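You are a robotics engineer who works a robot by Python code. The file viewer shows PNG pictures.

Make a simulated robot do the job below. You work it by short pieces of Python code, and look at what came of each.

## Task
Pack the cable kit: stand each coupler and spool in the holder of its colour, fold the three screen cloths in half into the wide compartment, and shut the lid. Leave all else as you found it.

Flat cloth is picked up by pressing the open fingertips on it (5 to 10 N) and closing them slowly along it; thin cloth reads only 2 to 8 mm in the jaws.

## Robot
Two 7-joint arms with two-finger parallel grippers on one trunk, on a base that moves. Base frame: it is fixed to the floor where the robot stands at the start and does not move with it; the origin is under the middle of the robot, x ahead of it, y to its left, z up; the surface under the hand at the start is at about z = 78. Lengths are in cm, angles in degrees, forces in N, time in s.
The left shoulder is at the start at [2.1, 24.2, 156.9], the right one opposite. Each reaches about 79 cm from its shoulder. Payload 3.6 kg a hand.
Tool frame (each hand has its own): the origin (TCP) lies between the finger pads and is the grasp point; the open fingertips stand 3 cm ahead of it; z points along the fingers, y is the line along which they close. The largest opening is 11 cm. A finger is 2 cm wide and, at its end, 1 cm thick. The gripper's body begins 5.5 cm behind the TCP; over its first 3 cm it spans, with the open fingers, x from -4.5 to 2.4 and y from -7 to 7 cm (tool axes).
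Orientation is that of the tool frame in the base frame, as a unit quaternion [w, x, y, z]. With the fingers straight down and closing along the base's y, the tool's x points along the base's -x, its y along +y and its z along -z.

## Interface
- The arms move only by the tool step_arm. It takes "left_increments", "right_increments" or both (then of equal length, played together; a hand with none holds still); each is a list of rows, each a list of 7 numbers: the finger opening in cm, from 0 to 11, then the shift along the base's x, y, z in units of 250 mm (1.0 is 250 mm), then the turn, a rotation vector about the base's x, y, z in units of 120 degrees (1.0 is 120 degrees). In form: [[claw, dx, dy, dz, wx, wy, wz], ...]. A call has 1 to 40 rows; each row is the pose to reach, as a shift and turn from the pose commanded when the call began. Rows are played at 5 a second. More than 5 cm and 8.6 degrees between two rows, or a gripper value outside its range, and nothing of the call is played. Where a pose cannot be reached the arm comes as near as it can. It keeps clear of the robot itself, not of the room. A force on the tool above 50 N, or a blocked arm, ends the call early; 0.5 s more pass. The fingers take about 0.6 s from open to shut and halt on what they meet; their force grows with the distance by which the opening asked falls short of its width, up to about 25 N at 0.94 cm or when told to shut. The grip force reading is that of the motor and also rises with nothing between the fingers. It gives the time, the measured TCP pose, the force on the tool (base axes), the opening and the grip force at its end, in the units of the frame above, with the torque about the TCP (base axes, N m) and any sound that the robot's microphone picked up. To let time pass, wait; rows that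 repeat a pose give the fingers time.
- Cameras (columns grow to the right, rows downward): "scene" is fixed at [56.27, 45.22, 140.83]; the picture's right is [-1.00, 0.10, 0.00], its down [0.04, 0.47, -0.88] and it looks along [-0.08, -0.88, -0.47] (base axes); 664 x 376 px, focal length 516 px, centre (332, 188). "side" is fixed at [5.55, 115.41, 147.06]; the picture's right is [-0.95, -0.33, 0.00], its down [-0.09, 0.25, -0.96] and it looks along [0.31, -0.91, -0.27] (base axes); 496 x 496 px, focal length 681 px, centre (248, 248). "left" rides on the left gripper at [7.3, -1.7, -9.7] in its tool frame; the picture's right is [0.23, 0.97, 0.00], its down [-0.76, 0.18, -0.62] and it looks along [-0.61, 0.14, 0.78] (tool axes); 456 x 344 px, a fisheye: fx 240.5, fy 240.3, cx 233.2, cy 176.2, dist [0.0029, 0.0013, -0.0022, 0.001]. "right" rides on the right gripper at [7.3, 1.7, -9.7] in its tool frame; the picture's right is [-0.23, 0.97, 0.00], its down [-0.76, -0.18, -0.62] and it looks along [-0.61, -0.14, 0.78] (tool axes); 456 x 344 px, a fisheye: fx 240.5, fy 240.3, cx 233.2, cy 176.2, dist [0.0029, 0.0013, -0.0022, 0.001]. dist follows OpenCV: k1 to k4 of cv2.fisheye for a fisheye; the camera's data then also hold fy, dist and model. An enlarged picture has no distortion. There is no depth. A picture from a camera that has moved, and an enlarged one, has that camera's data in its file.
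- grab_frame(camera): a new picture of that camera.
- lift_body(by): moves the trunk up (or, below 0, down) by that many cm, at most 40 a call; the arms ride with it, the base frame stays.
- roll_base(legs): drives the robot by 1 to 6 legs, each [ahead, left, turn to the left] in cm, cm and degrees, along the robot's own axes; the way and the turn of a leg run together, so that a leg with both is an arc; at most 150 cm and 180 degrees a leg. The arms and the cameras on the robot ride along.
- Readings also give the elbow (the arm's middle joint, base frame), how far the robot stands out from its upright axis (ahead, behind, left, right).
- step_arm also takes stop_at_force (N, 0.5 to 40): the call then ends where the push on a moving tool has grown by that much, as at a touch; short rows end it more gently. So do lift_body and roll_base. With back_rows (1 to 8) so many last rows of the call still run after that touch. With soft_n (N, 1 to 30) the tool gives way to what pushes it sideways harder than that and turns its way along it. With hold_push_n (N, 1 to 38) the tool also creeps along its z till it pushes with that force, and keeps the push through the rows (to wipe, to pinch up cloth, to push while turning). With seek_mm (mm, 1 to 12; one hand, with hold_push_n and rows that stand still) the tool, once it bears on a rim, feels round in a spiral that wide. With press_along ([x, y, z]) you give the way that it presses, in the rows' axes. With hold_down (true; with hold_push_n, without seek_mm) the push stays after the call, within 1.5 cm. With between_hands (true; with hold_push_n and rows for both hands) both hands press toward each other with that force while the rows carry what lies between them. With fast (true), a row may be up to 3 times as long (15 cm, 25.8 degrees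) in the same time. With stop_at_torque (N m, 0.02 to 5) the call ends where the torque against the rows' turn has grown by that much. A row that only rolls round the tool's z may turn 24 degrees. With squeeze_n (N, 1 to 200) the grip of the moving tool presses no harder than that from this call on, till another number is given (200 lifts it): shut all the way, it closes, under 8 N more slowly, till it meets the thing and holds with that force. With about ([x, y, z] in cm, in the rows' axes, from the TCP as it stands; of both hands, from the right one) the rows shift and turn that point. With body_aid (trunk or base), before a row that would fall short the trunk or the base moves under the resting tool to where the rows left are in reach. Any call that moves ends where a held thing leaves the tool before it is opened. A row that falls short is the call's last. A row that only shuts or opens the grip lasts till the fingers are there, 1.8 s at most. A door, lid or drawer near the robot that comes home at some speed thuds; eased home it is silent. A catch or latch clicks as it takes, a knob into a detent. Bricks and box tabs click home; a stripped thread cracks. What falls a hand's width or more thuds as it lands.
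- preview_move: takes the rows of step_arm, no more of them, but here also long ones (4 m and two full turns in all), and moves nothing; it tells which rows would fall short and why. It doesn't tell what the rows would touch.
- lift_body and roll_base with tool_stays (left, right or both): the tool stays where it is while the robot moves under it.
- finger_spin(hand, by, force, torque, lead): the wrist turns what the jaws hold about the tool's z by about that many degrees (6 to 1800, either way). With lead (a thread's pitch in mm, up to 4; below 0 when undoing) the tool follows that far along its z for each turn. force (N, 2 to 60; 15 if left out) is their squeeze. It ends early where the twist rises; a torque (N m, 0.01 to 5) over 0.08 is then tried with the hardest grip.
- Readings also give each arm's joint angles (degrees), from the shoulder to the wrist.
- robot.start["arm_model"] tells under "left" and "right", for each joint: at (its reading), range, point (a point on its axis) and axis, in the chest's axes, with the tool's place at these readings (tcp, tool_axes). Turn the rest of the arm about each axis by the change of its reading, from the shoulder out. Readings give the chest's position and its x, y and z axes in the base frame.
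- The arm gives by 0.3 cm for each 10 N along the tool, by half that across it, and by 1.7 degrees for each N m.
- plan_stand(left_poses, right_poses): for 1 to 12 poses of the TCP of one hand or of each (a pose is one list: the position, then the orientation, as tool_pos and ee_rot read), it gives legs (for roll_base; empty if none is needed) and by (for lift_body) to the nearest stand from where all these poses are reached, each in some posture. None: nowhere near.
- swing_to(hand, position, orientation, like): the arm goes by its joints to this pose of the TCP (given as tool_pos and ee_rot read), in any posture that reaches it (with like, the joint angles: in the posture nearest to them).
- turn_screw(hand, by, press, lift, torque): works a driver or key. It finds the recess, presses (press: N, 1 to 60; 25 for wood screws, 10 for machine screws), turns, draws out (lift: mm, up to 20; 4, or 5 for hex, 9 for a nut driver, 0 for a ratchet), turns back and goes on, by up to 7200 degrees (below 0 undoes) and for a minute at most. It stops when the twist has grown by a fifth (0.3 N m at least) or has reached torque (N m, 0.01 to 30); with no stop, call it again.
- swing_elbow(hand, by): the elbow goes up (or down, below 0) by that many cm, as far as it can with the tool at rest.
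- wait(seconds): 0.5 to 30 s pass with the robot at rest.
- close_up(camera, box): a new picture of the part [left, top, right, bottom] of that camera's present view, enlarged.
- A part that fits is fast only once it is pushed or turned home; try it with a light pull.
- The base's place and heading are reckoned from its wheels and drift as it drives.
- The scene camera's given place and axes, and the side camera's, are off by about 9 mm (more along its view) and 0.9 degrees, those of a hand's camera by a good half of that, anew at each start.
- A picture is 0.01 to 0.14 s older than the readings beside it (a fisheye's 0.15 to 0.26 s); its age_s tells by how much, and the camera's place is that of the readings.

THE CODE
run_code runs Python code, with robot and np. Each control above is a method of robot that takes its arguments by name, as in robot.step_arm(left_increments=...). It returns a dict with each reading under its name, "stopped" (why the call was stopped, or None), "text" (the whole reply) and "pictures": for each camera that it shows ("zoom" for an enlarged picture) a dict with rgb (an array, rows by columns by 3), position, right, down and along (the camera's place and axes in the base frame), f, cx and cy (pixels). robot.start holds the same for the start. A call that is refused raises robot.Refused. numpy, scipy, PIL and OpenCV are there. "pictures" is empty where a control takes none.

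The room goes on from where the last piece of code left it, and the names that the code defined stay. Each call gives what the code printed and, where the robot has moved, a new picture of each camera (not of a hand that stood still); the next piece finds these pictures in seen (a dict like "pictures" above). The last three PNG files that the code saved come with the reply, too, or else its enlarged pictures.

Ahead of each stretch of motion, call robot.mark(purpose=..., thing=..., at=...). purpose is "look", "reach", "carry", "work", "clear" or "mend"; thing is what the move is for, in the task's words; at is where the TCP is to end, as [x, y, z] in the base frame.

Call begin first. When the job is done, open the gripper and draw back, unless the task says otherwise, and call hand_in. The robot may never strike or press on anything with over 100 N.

Request:
begin()

```text
The code runs in /workdir/runs/start0.
t: 0.0
left_tool_pos: [34.68, 1.67, 112.34]
left_ee_rot: [-0.001, 0.002, 1.0, -0.001]
left_force: [0.0, 0.0, 0.0]
left_wrist_torque: [0.0, 0.0, 0.0]
left_finger_gap: 11.0
left_gripper_force: 0.1
left_joint angles: [16.4, -3.4, -40.3, 88.3, 54.7, -129.0, 87.8]
left_elbow: [12.9, 20.5, 127.8]
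right_tool_pos: [36.73, -30.33, 108.02]
right_ee_rot: [0.0, -0.001, 1.0, -0.003]
right_force: [0.0, 0.0, 0.0]
right_wrist_torque: [0.0, 0.0, 0.0]
right_finger_gap: 11.0
right_gripper_force: 0.0
right_joint angles: [7.6, -5.3, 16.8, 91.3, 131.8, 119.6, 122.2]
right_elbow: [8.9, -22.1, 126.4]
trunk travel left (down, up): [-68.2, 8.1]
robot x, y, heading: [0.07, 0.33, 0.1]
stands out: [43.0, 28.0, 30.0, 37.0]
chest position: [0.1, -0.0, 156.9]
chest axes: [[1.0, 0.0, -0.0019], [0.0, 1.0, 0.0001], [0.0019, -0.0001, 1.0]]
at 0 s; pictures: scene, right, left, side
```

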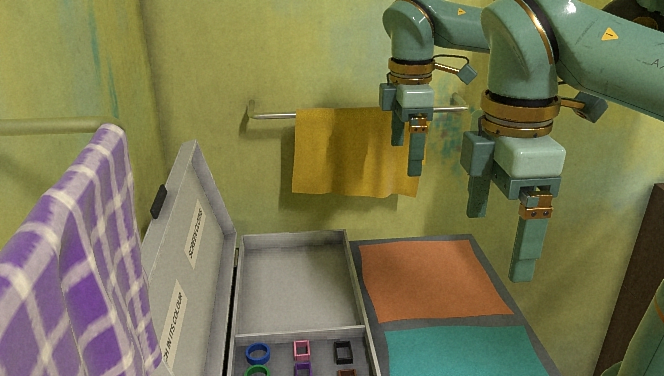

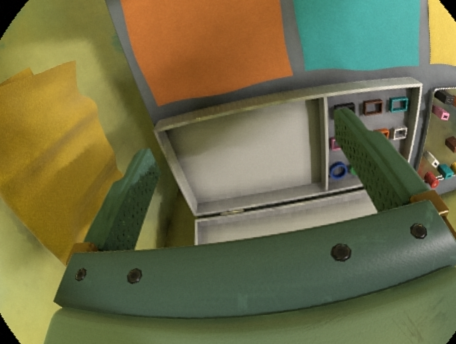

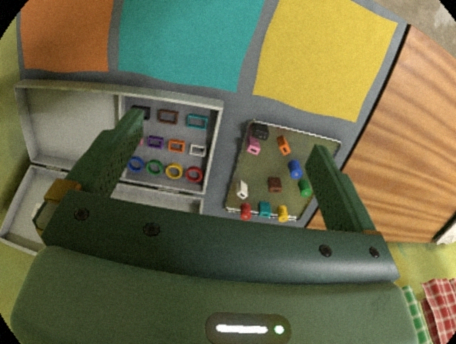

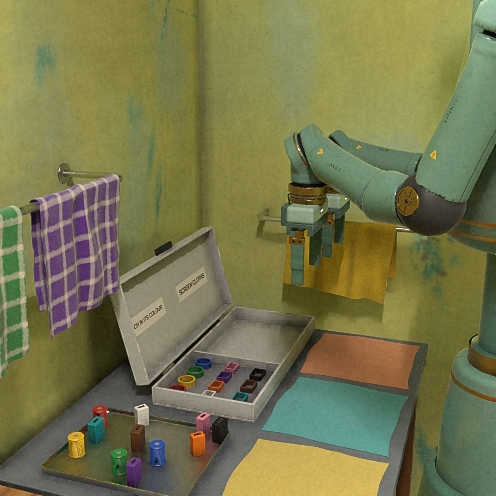

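```python
import pickle, cv2
from PIL import Image
print(robot.start.keys())
print({k:v for k,v in robot.start.items() if k not in ('pictures','text')})
for c,p in robot.start['pictures'].items():
    print(c,{k:v for k,v in p.items() if k!='rgb'})
def save(im,name,s=1):
    im=im['rgb'] if isinstance(im,dict) else im
    I=Image.fromarray(im)
    if s!=1: I=I.resize((int(I.width*s),int(I.height*s)),Image.LANCZOS)
    I.save(name)
z1=robot.close_up(camera='side',box=[30,380,250,496])['pictures']['zoom']
z2=robot.close_up(camera='side',box=[140,330,290,430])['pictures']['zoom']
z3=robot.close_up(camera='left',box=[215,110,345,230])['pictures']['zoom']
print(z1['rgb'].shape,{k:v for k,v in z1.items() if k!='rgb'})
save(z1,'a.png');save(z2,'b.png');save(z3,'c.png')
```

```text
dict_keys(['stopped', 'text', 't', 'left_tool_pos', 'left_ee_rot', 'left_force', 'left_wrist_torque', 'left_finger_gap', 'left_gripper_force', 'left_joint angles', 'left_elbow', 'right_tool_pos', 'right_ee_rot', 'right_force', 'right_wrist_torque', 'right_finger_gap', 'right_gripper_force', 'right_joint angles', 'right_elbow', 'trunk travel left (down, up)', 'robot x, y, heading', 'stands out', 'chest position', 'chest axes', 'pictures', 'arm_model'])
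{'stopped': None, 't': 0.0, 'left_tool_pos': [34.68, 1.67, 112.34], 'left_ee_rot': [-0.001, 0.002, 1.0, -0.001], 'left_force': [0.0, 0.0, 0.0], 'left_wrist_torque': [0.0, 0.0, 0.0], 'left_finger_gap': 11.0, 'left_gripper_force': 0.1, 'left_joint angles': [16.4, -3.4, -40.3, 88.3, 54.7, -129.0, 87.8], 'left_elbow': [12.9, 20.5, 127.8], 'right_tool_pos': [36.73, -30.33, 108.02], 'right_ee_rot': [0.0, -0.001, 1.0, -0.003], 'right_force': [0.0, 0.0, 0.0], 'right_wrist_torque': [0.0, 0.0, 0.0], 'right_finger_gap': 11.0, 'right_gripper_force': 0.0, 'right_joint angles': [7.6, -5.3, 16.8, 91.3, 131.8, 119.6, 122.2], 'right_elbow': [8.9, -22.1, 126.4], 'trunk travel left (down, up)': [-68.2, 8.1], 'robot x, y, heading': [0.07, 0.33, 0.1], 'stands out': [43.0, 28.0, 30.0, 37.0], 'chest position': [0.1, -0.0, 156.9], 'chest axes': [[1.0, 0.0, -0.0019], [0.0, 1.0, 0.0001], [0.0019, -0.0001, 1.0]], 'arm_model': {'left': {'at': [16.44, -3.35, -40.31, 88.3, 54.72, -129.03, 87.82], 'range': [[-66.0, 170.0], [-23.0, 147.0], [-147.0, 147.0], [2.0, 144.0], [-164.0, 164.0], [-164.0, 164.0], [-172.0, 172.0]], 'point': [[1.96, 17.38, 0.02], [1.96, 24.18, 0.02], [4.6, 23.64, -8.94], [12.88, 20.47, -29.11], [20.36, 14.39, -29.86], [34.63, 1.72, -25.47], [34.64, 1.71, -30.97]], 'axis': [[0.0, -1.0, 0.0001], [0.959, 0.0, 0.2834], [-0.2829, 0.0586, 0.9574], [-0.633, -0.7613, -0.1405], [-0.7287, 0.6472, -0.2239], [-0.8658, -0.0292, 0.4995], [-0.0008, 0.002, 1.0]], 'slides': [False, False, False, False, False, False, False], 'tcp': [34.65, 1.68, -44.47], 'tool_axes': [[-1.0, 0.0032, -0.0008], [0.0032, 1.0, -0.002], [0.0008, -0.002, -1.0]]}, 'right': {'at': [7.63, -5.31, 16.8, 91.32, 131.75, 119.59, 122.25], 'range': [[-66.0, 170.0], [-23.0, 147.0], [-147.0, 147.0], [2.0, 144.0], [-164.0, 164.0], [-164.0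, 164.0], [-172.0, 172.0]], 'point': [[1.96, -17.36, 0.03], [1.96, -24.16, 0.03], [3.19, -23.29, -9.21], [8.86, -22.11, -30.47], [18.06, -24.53, -32.2], [36.65, -30.21, -29.78], [36.66, -30.24, -35.28]], 'axis': [[0.0, -1.0, 0.0001], [-0.9911, 0.0, -0.133], [0.1324, 0.0925, -0.9869], [-0.2747, -0.9532, -0.1262], [0.9491, -0.2898, 0.1235], [0.7328, 0.4601, -0.5013], [0.0019, -0.0055, -1.0]], 'slides': [False, False, False, False, False, False, False], 'tcp': [36.68, -30.31, -48.78], 'tool_axes': [[-1.0, -0.0012, -0.0019], [-0.0011, 1.0, -0.0055], [0.0019, -0.0055, -1.0]]}}}
scene {'position': array([ 56.27,  45.22, 140.83]), 'right': array([-0.9954,  0.0956,  0.    ]), 'down': array([ 0.0449,  0.4676, -0.8828]), 'along': array([-0.0844, -0.8788, -0.4698]), 'f': 516.5, 'cx': 332.0, 'cy': 188.0, 'age_s': 0.105}
right {'position': array([ 29.42, -28.53, 117.69]), 'right': array([ 0.2265,  0.974 , -0.006 ]), 'down': array([ 0.7622, -0.1734,  0.6237]), 'along': array([ 0.6064, -0.1459, -0.7816]), 'f': 240.5, 'cx': 233.2, 'cy': 176.2, 'fy': 240.3, 'dist': array([ 0.0029,  0.0013, -0.0022,  0.001 ]), 'model': 'fisheye', 'age_s': 0.188}
left {'position': array([ 2.7440e+01, -9.0000e-02,  1.2214e+02]), 'right': array([-0.2238,  0.9747, -0.0022]), 'down': array([0.7632, 0.1767, 0.6215]), 'along': array([ 0.6061,  0.1375, -0.7835]), 'f': 240.5, 'cx': 233.2, 'cy': 176.2, 'fy': 240.3, 'dist': array([ 0.0029,  0.0013, -0.0022,  0.001 ]), 'model': 'fisheye', 'age_s': 0.187}
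side {'position': array([  5.55, 115.41, 147.06]), 'right': array([-0.9453, -0.3263,  0.    ]), 'down': array([-0.0866,  0.251 , -0.9641]), 'along': array([ 0.3146, -0.9113, -0.2655]), 'f': 681.4, 'cx': 248.0, 'cy': 248.0, 'age_s': 0.088}
(496, 496, 3) {'position': array([  5.55, 115.41, 147.06]), 'right': array([-0.9453, -0.3263,  0.    ]), 'down': array([-0.0866,  0.251 , -0.9641]), 'along': array([ 0.3146, -0.9113, -0.2655]), 'f': 1536.2, 'cx': 491.5, 'cy': -63.1, 'age_s': 0.088}
at 0 s; pictures: a.png, b.png, c.png
```

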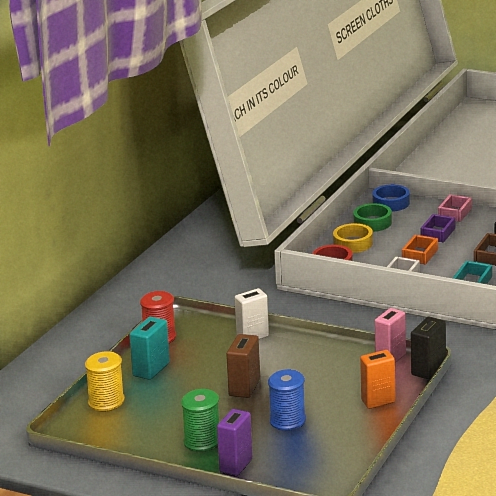

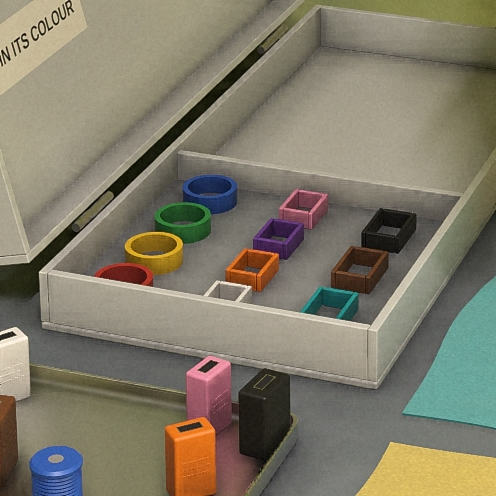

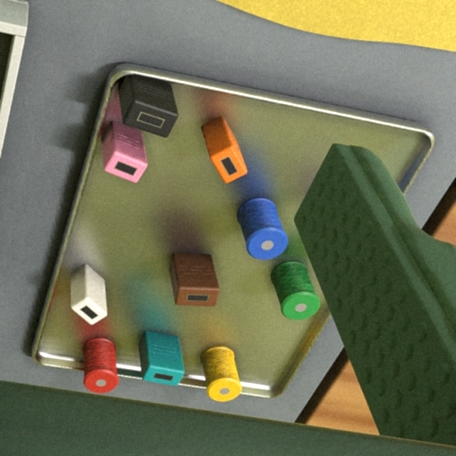

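```python
from scipy.spatial.transform import Rotation as Rot
from scipy.optimize import least_squares
def nrm(v): v=np.array(v,float); return v/np.linalg.norm(v)
def camR(p):
    R=np.array([p['right'],p['down'],p['along']],float)
    U,_,Vt=np.linalg.svd(R); return U@Vt
def proj(p,P):
    P=np.asarray(P,float); sh=P.shape[:-1]
    Q=(P.reshape(-1,3)-p['position'])@camR(p).T
    if p.get('model')=='fisheye':
        r=np.hypot(Q[:,0],Q[:,1])+1e-12; th=np.arctan2(r,Q[:,2]); k=p['dist']
        td=th*(1+k[0]*th**2+k[1]*th**4+k[2]*th**6+k[3]*th**8)
        u=p['f']*td*Q[:,0]/r+p['cx']; v=p['fy']*td*Q[:,1]/r+p['cy']
    else:
        u=p['f']*Q[:,0]/Q[:,2]+p['cx']; v=p.get('fy',p['f'])*Q[:,1]/Q[:,2]+p['cy']
    return np.stack([u,v],-1).reshape(sh+(2,))
def ray(p,u,v):
    x=(u-p['cx'])/p['f']; y=(v-p['cy'])/p.get('fy',p['f'])
    if p.get('model')=='fisheye':
        td=np.hypot(x,y)+1e-12; th=td; k=p['dist']
        for i in range(10): th=td/(1+k[0]*th**2+k[1]*th**4+k[2]*th**6+k[3]*th**8)
        d=np.array([np.sin(th)*x/td,np.sin(th)*y/td,np.cos(th)])
    else: d=nrm([x,y,1])
    return d@camR(p)
def onz(p,u,v,z):
    d=ray(p,u,v); o=np.array(p['position']); return o+d*(z-o[2])/d[2]
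def tri(obs):
    A=np.zeros((3,3));b=np.zeros(3)
    for p,u,v in obs:
        d=ray(p,u,v);M=np.eye(3)-np.outer(d,d);A+=M;b+=M@p['position']
    P=np.linalg.solve(A,b)
    return P,[round(float(np.linalg.norm(np.cross(P-p['position'],ray(p,u,v)))),2) for p,u,v in obs]
def ortho(p,x0,x1,y0,y1,z,s=20,grid=5):
    # top view: up=+x, left=+y
    xs=np.arange(x1,x0,-1/s); ys=np.arange(y1,y0,-1/s)
    X,Y=np.meshgrid(xs,ys,indexing='ij')
    uv=proj(p,np.stack([X,Y,np.full_like(X,z)],-1)).astype(np.float32)
    im=cv2.remap(p['rgb'],uv[...,0],uv[...,1],cv2.INTER_CUBIC).copy()
    if grid:
        ov=im.copy()
        for x in np.arange(np.ceil(x0/grid)*grid,x1,grid):
            r=int(round((x1-x)*s)); cv2.line(ov,(0,r),(im.shape[1],r),(255,255,255),1); cv2.putText(im,'%g'%x,(0,r-2),0,0.4,(255,0,0),1);cv2.putText(ov,'%g'%x,(0,r-2),0,0.4,(255,0,0),1)
        for y in np.arange(np.ceil(y0/grid)*grid,y1,grid):
            c=int(round((y1-y)*s)); cv2.line(ov,(c,0),(c,im.shape[0]),(255,255,255),1); cv2.putText(im,'%g'%y,(c+2,12),0,0.4,(255,0,0),1);cv2.putText(ov,'%g'%y,(c+2,12),0,0.4,(255,0,0),1)
        im=cv2.addWeighted(im,0.7,ov,0.3,0)
    return im
def zoom(cam,box): return robot.close_up(camera=cam,box=[int(b) for b in box])['pictures']['zoom']
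S0=robot.start['pictures']
Lh=zoom('left',[110,90,230,210]); Rh=zoom('right',[315,85,425,195]); Sc=zoom('scene',[225,290,385,376])
save(Lh,'a.png',2);save(Rh,'b.png',2);save(Sc,'c.png',1.5)
print(Lh['rgb'].shape,Sc['rgb'].shape,{k:v for k,v in Lh.items() if k!='rgb'})
```

```text
(456, 456, 3) (376, 664, 3) {'position': array([ 2.7440e+01, -9.0000e-02,  1.2214e+02]), 'right': array([-0.2238,  0.9747, -0.0022]), 'down': array([0.7632, 0.1767, 0.6215]), 'along': array([ 0.6061,  0.1375, -0.7835]), 'f': 789.9, 'cx': 466.5, 'cy': 329.8, 'age_s': 0.187}
at 0 s; pictures: a.png, b.png, c.png
```

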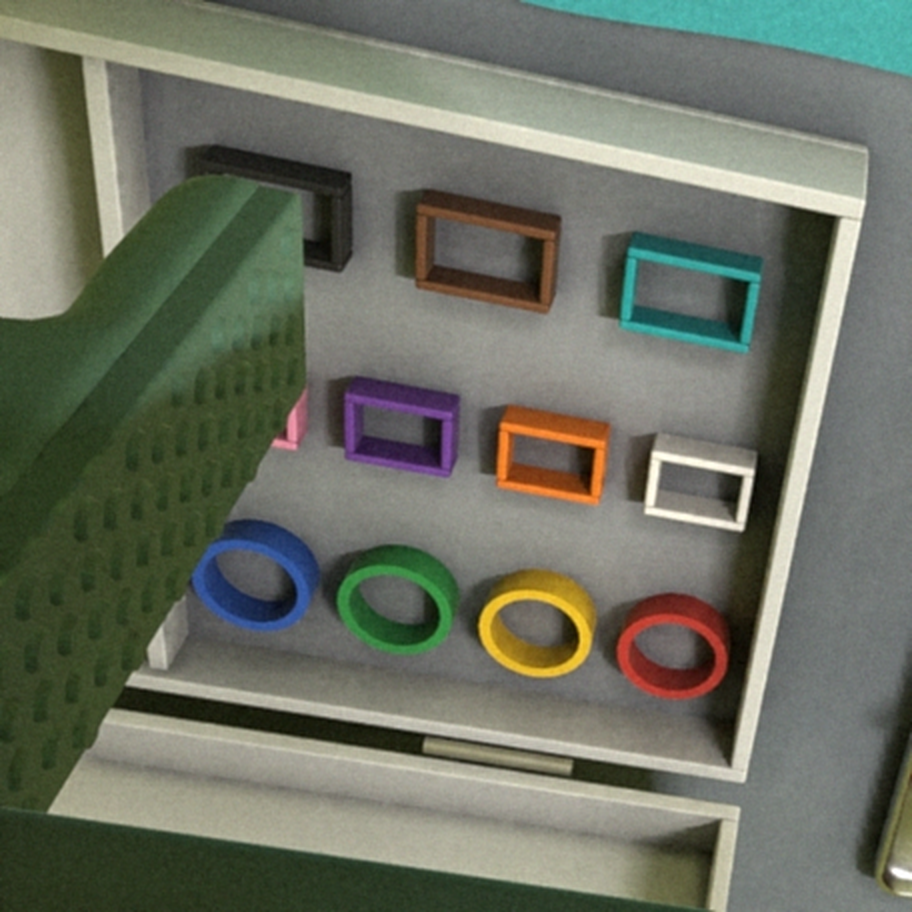

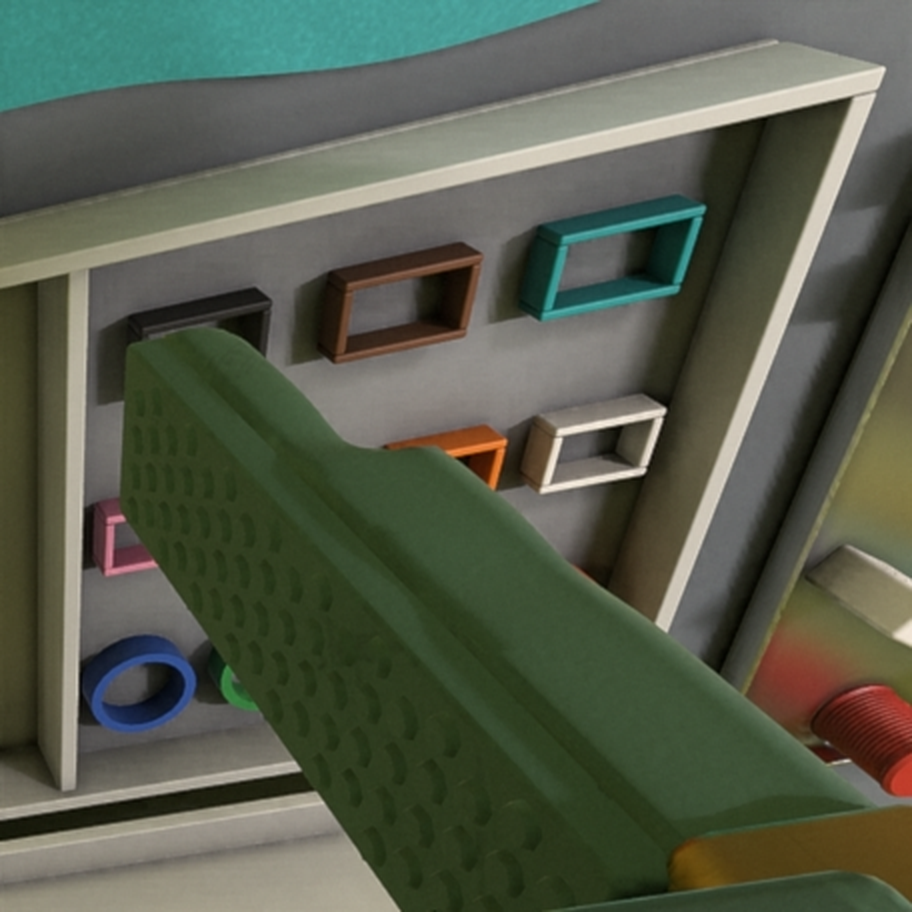

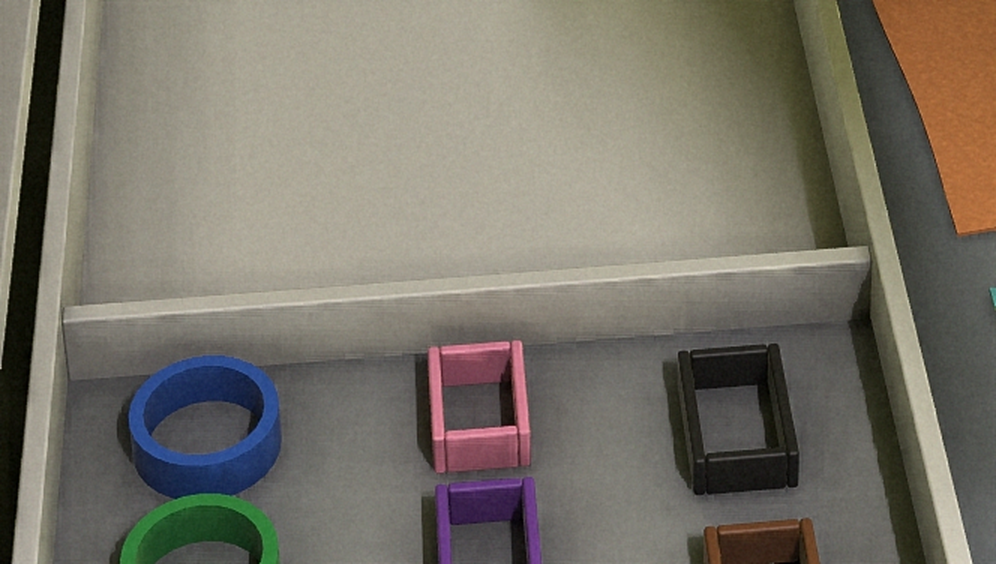

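```python
def o(p,u,v,s=1): return (p,(u+0.5)/s-0.5,(v+0.5)/s-0.5)
pts={'caseFL':[o(Lh,864,196,2),o(Rh,884,68,2),o(z2,374,331)],
'caseBL':[o(Lh,745,780,2),o(z2,40,273)],
'teal1':[o(Lh,630,252,2),o(Rh,553,237,2)],'teal2':[o(Lh,760,275,2),o(Rh,706,207,2)],'teal3':[o(Lh,750,349,2),o(Rh,679,292,2)],'teal4':[o(Lh,621,328,2),o(Rh,540,320,2)],
'br1':[o(Lh,417,210,2),o(Rh,344,285,2),o(Sc,815,519,1.5),o(z2,389,251)],'br2':[o(Lh,557,233,2),o(Rh,483,255,2),o(z2,359,274)],
'blue':[o(Lh,255,582,2),o(Rh,138,690,2),o(z2,210,186),o(Sc,203,410,1.5)],
'red_top':[o(z3,101,383),o(z1,157,298)],'yel_top':[o(z3,225,390),o(z1,104,359)],'grn_top':[o(z3,301,307),o(z1,200,398)],'blu_top':[o(z3,267,244),o(z1,286,378)],
'black_top':[o(z3,151,120),o(z1,428,321)],'pink_top':[o(z3,125,168),o(z1,390,314)],'or_top':[o(z3,229,165),o(z1,378,356)],'brown_top':[o(z3,198,297),o(z1,243,339)],'white_top':[o(z3,90,313),o(z1,251,293)],'teal_top':[o(z3,164,376),o(z1,149,322)]}
for k,v in pts.items():
    P,e=tri(v); print(k,P.round(2),e)
save(ortho(S0['left'],0,75,-60,55,78,s=9,grid=10),'a.png')
save(ortho(S0['right'],0,75,-60,55,78,s=9,grid=10),'b.png')
save(ortho(S0['side'],0,75,-60,55,78,s=9,grid=10),'c.png')
```

```text
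caseFL [43.48  2.05 82.7 ] [0.4, 0.34, 0.24]
caseBL [65.33  1.79 82.22] [0.31, 0.31]
teal1 [46.55 -4.14 82.09] [0.07, 0.07]
teal2 [46.3  -0.63 82.54] [0.02, 0.02]
teal3 [48.67 -0.55 82.45] [0.1, 0.1]
teal4 [48.79 -4.12 82.37] [0.02, 0.02]
br1 [46.99 -9.58 81.41] [0.33, 0.28, 0.64, 0.46]
br2 [46.91 -5.9  81.73] [0.33, 0.23, 0.37]
blue [ 61.38 -14.52  81.26] [0.47, 0.28, 0.59, 0.82]
red_top [70.83 12.99 82.24] [0.41, 0.41]
yel_top [69.74 22.75 82.05] [0.48, 0.48]
grn_top [60.04 24.87 81.97] [0.31, 0.31]
blu_top [55.12 20.25 82.05] [0.25, 0.25]
black_top [47.42  9.78 82.93] [0.14, 0.14]
pink_top [51.04  9.28 82.65] [0.12, 0.12]
or_top [49.52 15.41 82.45] [0.11, 0.11]
brown_top [60.36 17.16 82.63] [0.41, 0.41]
white_top [63.35 10.2  82.7 ] [0.33, 0.33]
teal_top [68.82 17.39 82.58] [0.54, 0.54]
at 0 s; pictures: a.png, b.png, c.png
```

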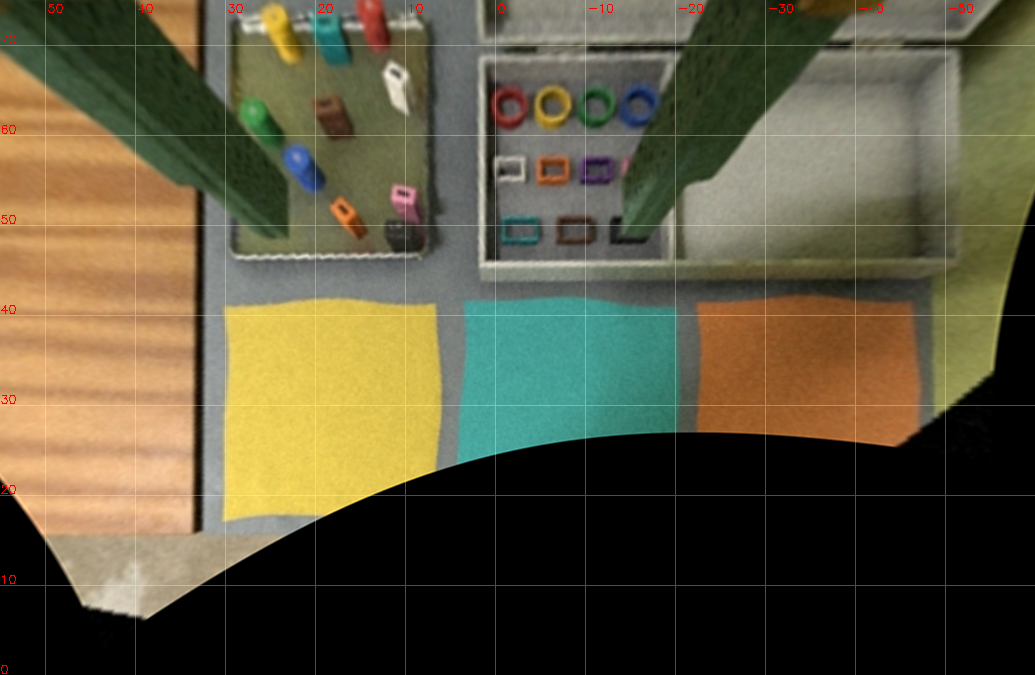

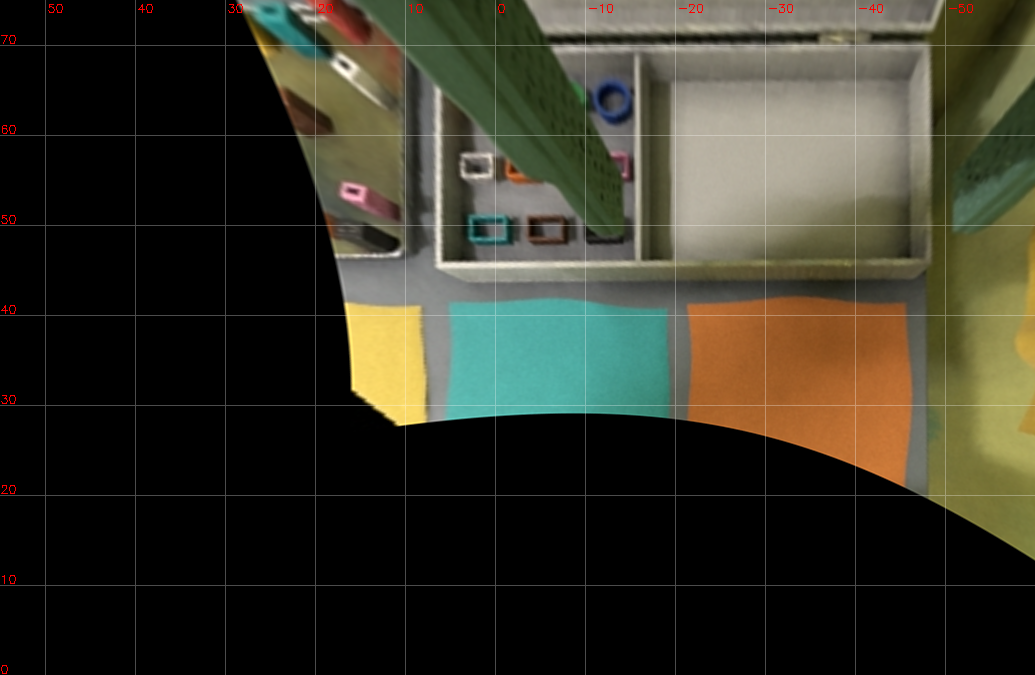

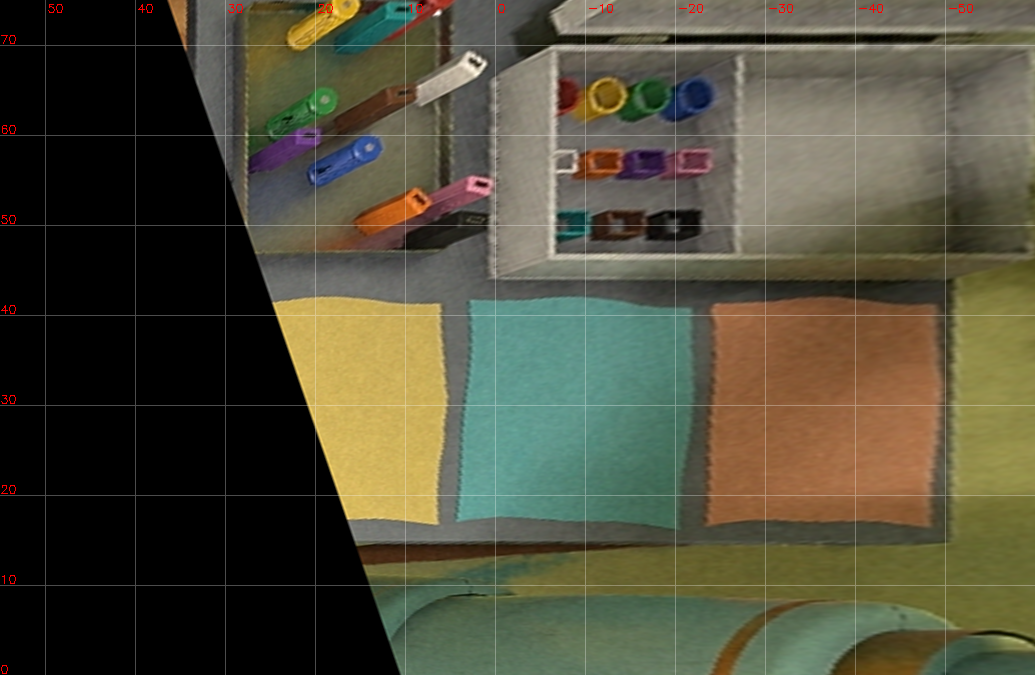

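```python
z4=zoom('side',[95,215,265,385]); z5=zoom('scene',[100,120,380,376]); z6=zoom('side',[280,270,496,486])
save(z4,'a.png',2);save(z5,'b.png',1.5);save(z6,'c.png',1.5)
def Rdown(yaw):  # yaw about base z from the default down pose
    return Rot.from_euler('z',yaw,degrees=True)*Rot.from_quat([0,1,0,0])
def q(R):
    x,y,z,w=R.as_quat(); return [float(w),float(x),float(y),float(z)]
def Rq(qq): return Rot.from_quat([qq[1],qq[2],qq[3],qq[0]])
def pose(p,yaw): return [float(a) for a in p]+q(Rdown(yaw))
for yaw in (0,90,-90):
    r=robot.plan_stand(left_poses=[pose(p,yaw) for p in ([71,13,84],[70,23,84],[47,10,84],[61,-15,84],[48,-15,84],[71,13,94],[61,-15,94])])
    print(yaw,r['text'])
```

```text
0 legs: [[0.0, 7.5, 0.0], [0.0, 0.0, -60.0]]
by: -40.0
90 legs: [[0.0, 7.5, 0.0], [0.0, 0.0, -60.0]]
by: -40.0
-90 legs: [[0.0, 7.5, 0.0], [0.0, 0.0, -60.0]]
by: -40.0
at 0 s; pictures: scene, side, a.png, b.png, c.png
```

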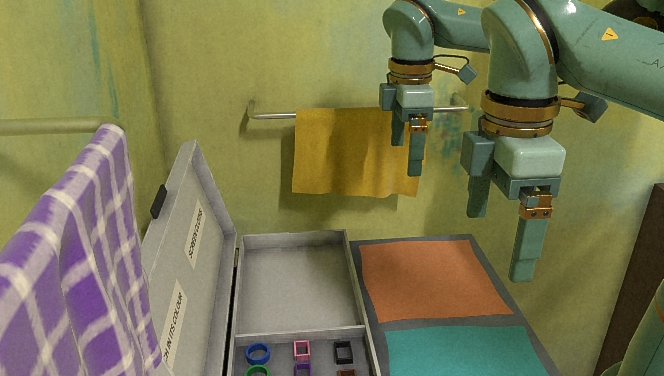

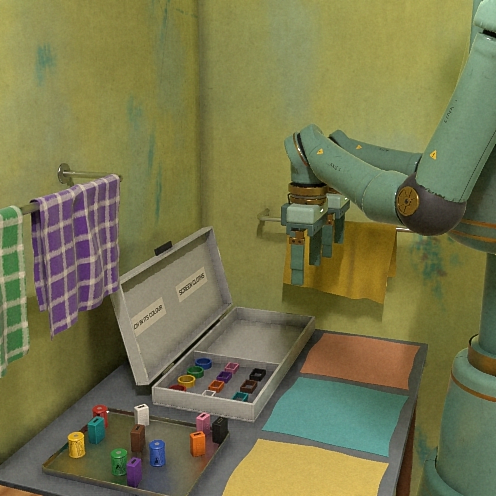

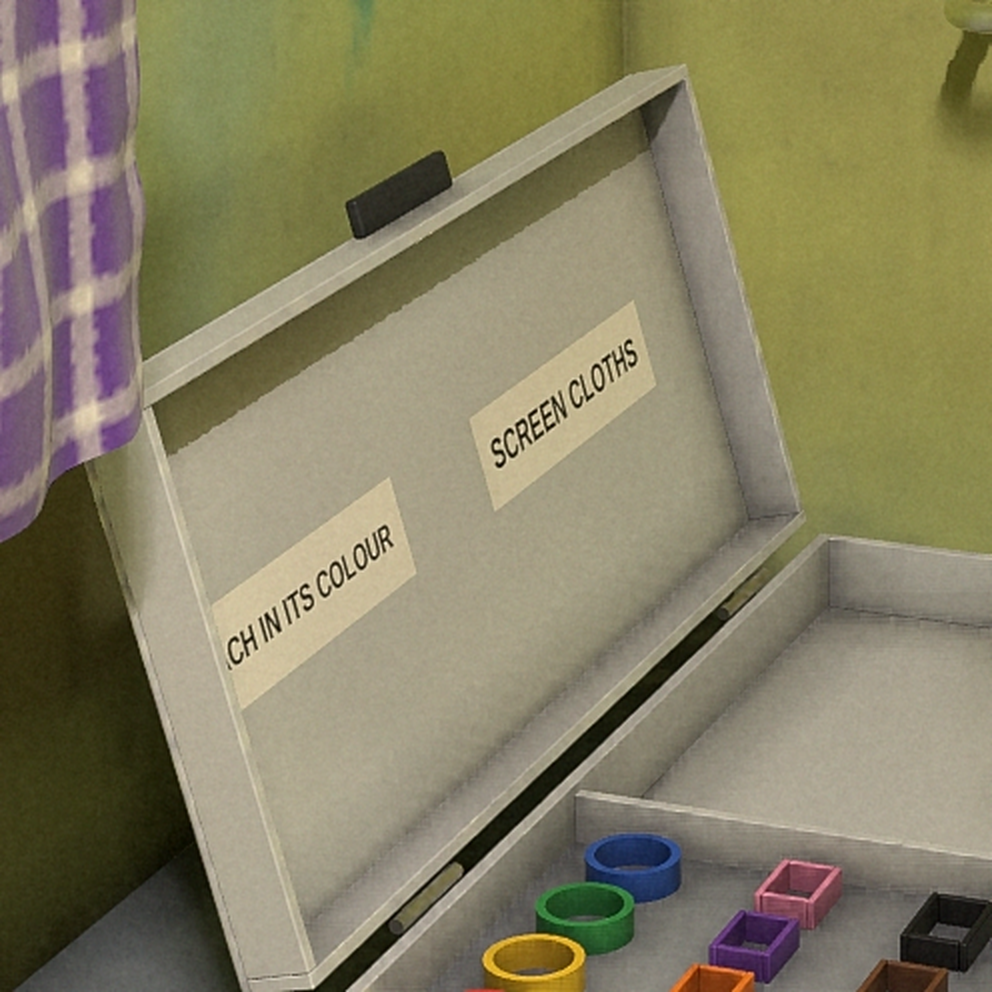

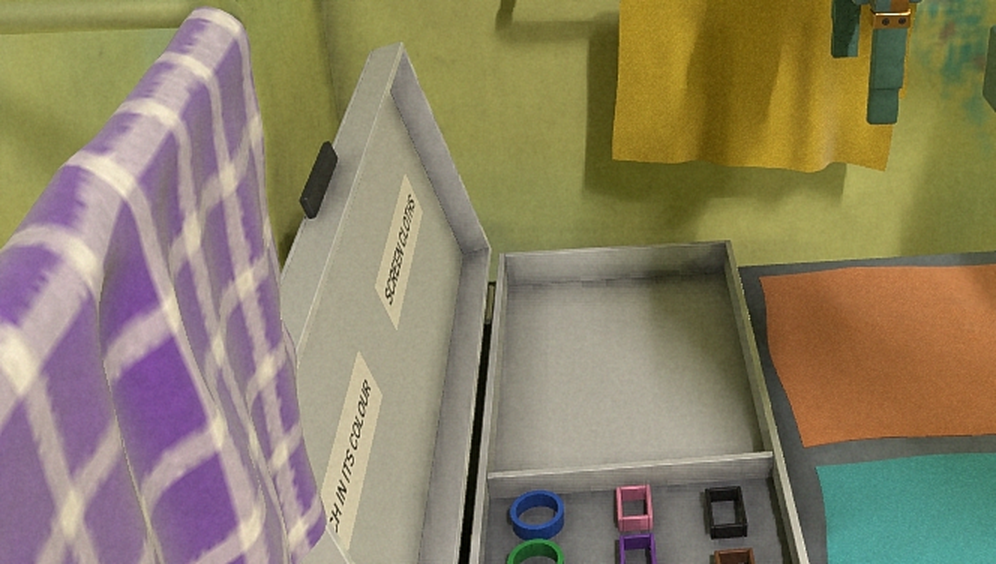

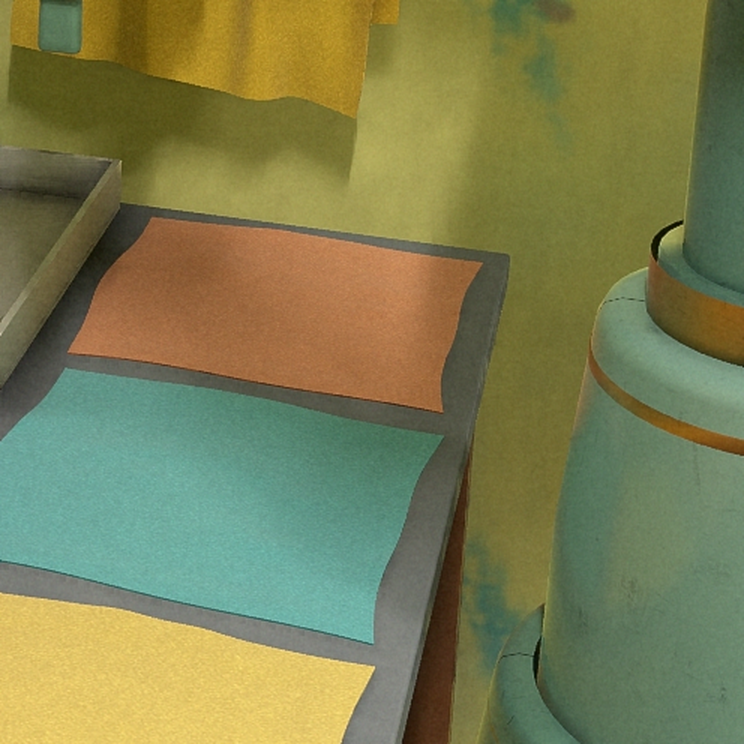

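```python
sc,sd=S0['scene'],S0['side']
pts2={'lidTR':[o(z4,684,66,2),o(z5,402,43,1.5)],'lidBR':[o(z4,805,518,2),o(z5,491,249,1.5)],'caseBR':[o(z4,828,536,2),o(z5,499,253,1.5)],
'tabR':[o(z4,441,151,2),o(z5,328,142,1.5)],'tabL':[o(z4,350,202,2),o(z5,304,195,1.5)],
'caseFR':[o(z6,121,160,1.5),o(z5,732,241,1.5)],
'purpleTop':[o(sd,116,176),o(sc,112,126)],
'yelTowelTL':[o(sd,291,221),o(sc,297,109)],'yelTowelBL':[o(sd,284,283),o(sc,292,192)],'yelTowelBR':[o(sd,384,304),o(sc,417,198)],'railL':[o(sd,266,214),o(sc,251,106)],
'matFR':[o(z6,509,254,1.5),o(sc,472,235)],'orFR':[o(z6,483,263,1.5),o(sc,469,240)],'orBR':[o(z6,152,217,1.5),o(z5,761,277,1.5)],'orBL':[o(z6,68,352,1.5),o(z5,804,444,1.5)],'orFL':[o(z6,443,412,1.5),o(sc,512,313)]}
for k,v in pts2.items():
    P,e=tri(v); print(k,P.round(2),e)
for p in ([71,13,84],[70,23,84],[61,-15,84],[48,-15,84],[61,-1,84],[60,24,84]):
    r=robot.plan_stand(left_poses=[pose(p,0)])
    print(p,r['text'].replace('\n',' '))
for p in ([71,13,84],[70,23,84],[61,-15,84],[48,-15,84],[61,-1,84],[55,-42,84]):
    r=robot.plan_stand(right_poses=[pose(p,0)])
    print('R',p,r['text'].replace('\n',' '))
```

```text
lidTR [ 72.71 -48.04 103.69] [0.98, 0.98]
lidBR [ 66.66 -46.77  83.04] [1.02, 1.02]
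caseBR [ 66.08 -48.16  81.7 ] [1.08, 1.08]
tabR [ 74.61 -26.36 105.19] [0.78, 0.78]
tabL [ 74.74 -18.68 105.22] [0.56, 0.56]
caseFR [ 43.9  -47.65  81.92] [0.89, 0.89]
purpleTop [ 69.8    5.02 126.14] [0.34, 0.34]
yelTowelTL [ 53.57 -59.18 104.62] [0.31, 0.31]
yelTowelBL [ 54.95 -56.14  87.11] [1.04, 1.04]
yelTowelBR [ 27.09 -54.52  84.9 ] [0.9, 0.9]
railL [ 63.34 -66.45 103.75] [0.96, 0.96]
matFR [ 15.07 -49.54  77.46] [0.9, 0.9]
orFR [ 16.65 -47.17  77.63] [0.76, 0.76]
orBR [ 41.13 -46.71  78.09] [0.82, 0.82]
orBL [ 41.2  -22.79  78.1 ] [0.55, 0.55]
orFL [ 16.79 -23.29  77.52] [0.55, 0.55]
[71, 13, 84] legs: [[0.0, 0.0, -60.0]] by: -40.0
[70, 23, 84] legs: [[0.0, 0.0, -60.0]] by: -50.0
[61, -15, 84] legs: [[0.0, 0.0, -60.0]] by: -40.0
[48, -15, 84] legs: [[0.0, 0.0, -30.0]] by: -40.0
[61, -1, 84] legs: [[0.0, 0.0, -30.0]] by: -40.0
[60, 24, 84] legs: [] by: -50.0
R [71, 13, 84] legs: [[0.0, 0.0, 60.0]] by: -50.0
R [70, 23, 84] legs: [[0.0, 7.5, 0.0], [0.0, 0.0, 60.0]] by: -50.0
R [61, -15, 84] legs: [] by: -60.0
R [48, -15, 84] legs: [] by: -40.0
R [61, -1, 84] legs: [[0.0, 0.0, 30.0]] by: -40.0
R [55, -42, 84] legs: [] by: -50.0
at 0 s; pictures: scene, side
```

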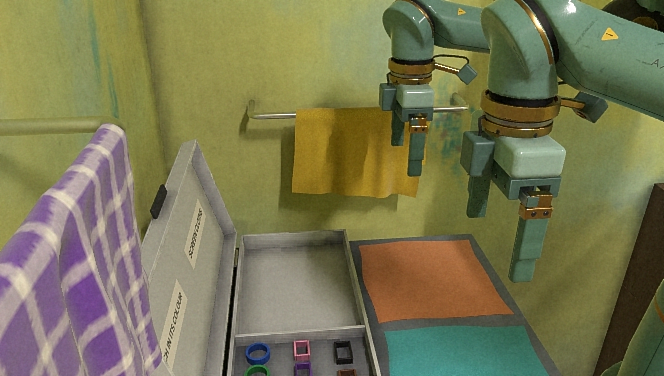

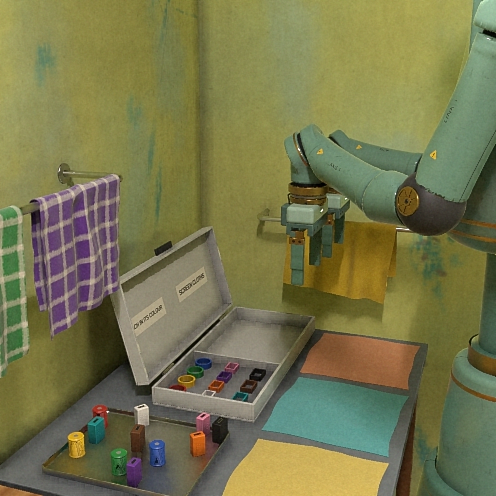

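```python
AM=robot.start['arm_model']
def fk(side,j):
    m=AM[side]; R=np.eye(3); t=np.zeros(3); pts=[]
    for i in range(7):
        a=nrm(m['axis'][i]); p=np.array(m['point'][i])
        pts.append(R@p+t)
        Ri=Rot.from_rotvec(a*np.radians(j[i]-m['at'][i])).as_matrix()
        t=t+R@(p-Ri@p); R=R@Ri
    return R@np.array(m['tcp'])+t, R@np.array(m['tool_axes']).T, np.array(pts)
def chestT(x,y,h,z): return np.array([x,y,z]),Rot.from_euler('z',h,degrees=True).as_matrix()
def ik(side,ch,p,R,j0,w=0.002):
    c,C=ch; pl=C.T@(np.array(p)-c); Rl=C.T@R.as_matrix(); rg=np.array(AM[side]['range']); j0=np.clip(j0,rg[:,0]+3.01,rg[:,1]-3.01)
    def f(j):
        t,Rm,_=fk(side,j); return np.r_[t-pl,20*Rot.from_matrix(Rm@Rl.T).as_rotvec(),w*(j-j0)]
    s=least_squares(f,j0,bounds=(rg[:,0]+3,rg[:,1]-3),max_nfev=60)
    t,Rm,pts=fk(side,s.x)
    return s.x,float(np.linalg.norm(s.fun[:6])),pts@C.T+c
def Rtool(yaw,lean=0):  # lean>0: fingers point away from the camera side
    return Rot.from_euler('z',yaw,degrees=True)*Rot.from_euler('y',-lean,degrees=True)*Rot.from_quat([0,1,0,0])
print(Rtool(0,30).as_matrix().round(2))
m=AM['left'];P=np.array(m['point']);print(np.linalg.norm(P[3]-P[1]),np.linalg.norm(P[5]-P[3]))
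def onx(p,u,v,x):
    d=ray(p,u,v); o_=np.array(p['position']); return o_+d*(x-o_[0])/d[0]
for nm,uv in dict(pTfar=(116,176),pBfar=(118,285),pBnear=(52,335),pTnear=(35,200),gTfar=(20,207),gBfar=(27,355)).items():
    print(nm,onx(sd,*uv,69).round(1),onx(sd,*uv,71).round(1))
save(ortho(z3,44,75,5,32,82.6,s=30,grid=5),'a.png')
z7=zoom('side',[0,160,200,360]);save(z7,'b.png',1.6)
z8=zoom('scene',[370,0,664,290]);save(z8,'c.png',1.5)
```

```text
[[-0.87  0.    0.5 ]
 [ 0.    1.    0.  ]
 [-0.5   0.   -0.87]]
31.32997606127397 28.94606363566556
pTfar [ 69.    5.9 126.6] [ 71.    2.5 125.9]
pBfar [ 69.    7.3 105.9] [ 71.    3.9 104.6]
pBnear [ 69.   28.8 104.2] [ 71.   26.1 102.9]
pTnear [ 69.   30.2 126.7] [ 71.   27.6 126.1]
gTfar [ 69.   33.9 126.4] [ 71.   31.3 125.7]
gBfar [ 69.   35.4 103.5] [ 71.   32.9 102.1]
at 0 s; pictures: a.png, b.png, c.png
```

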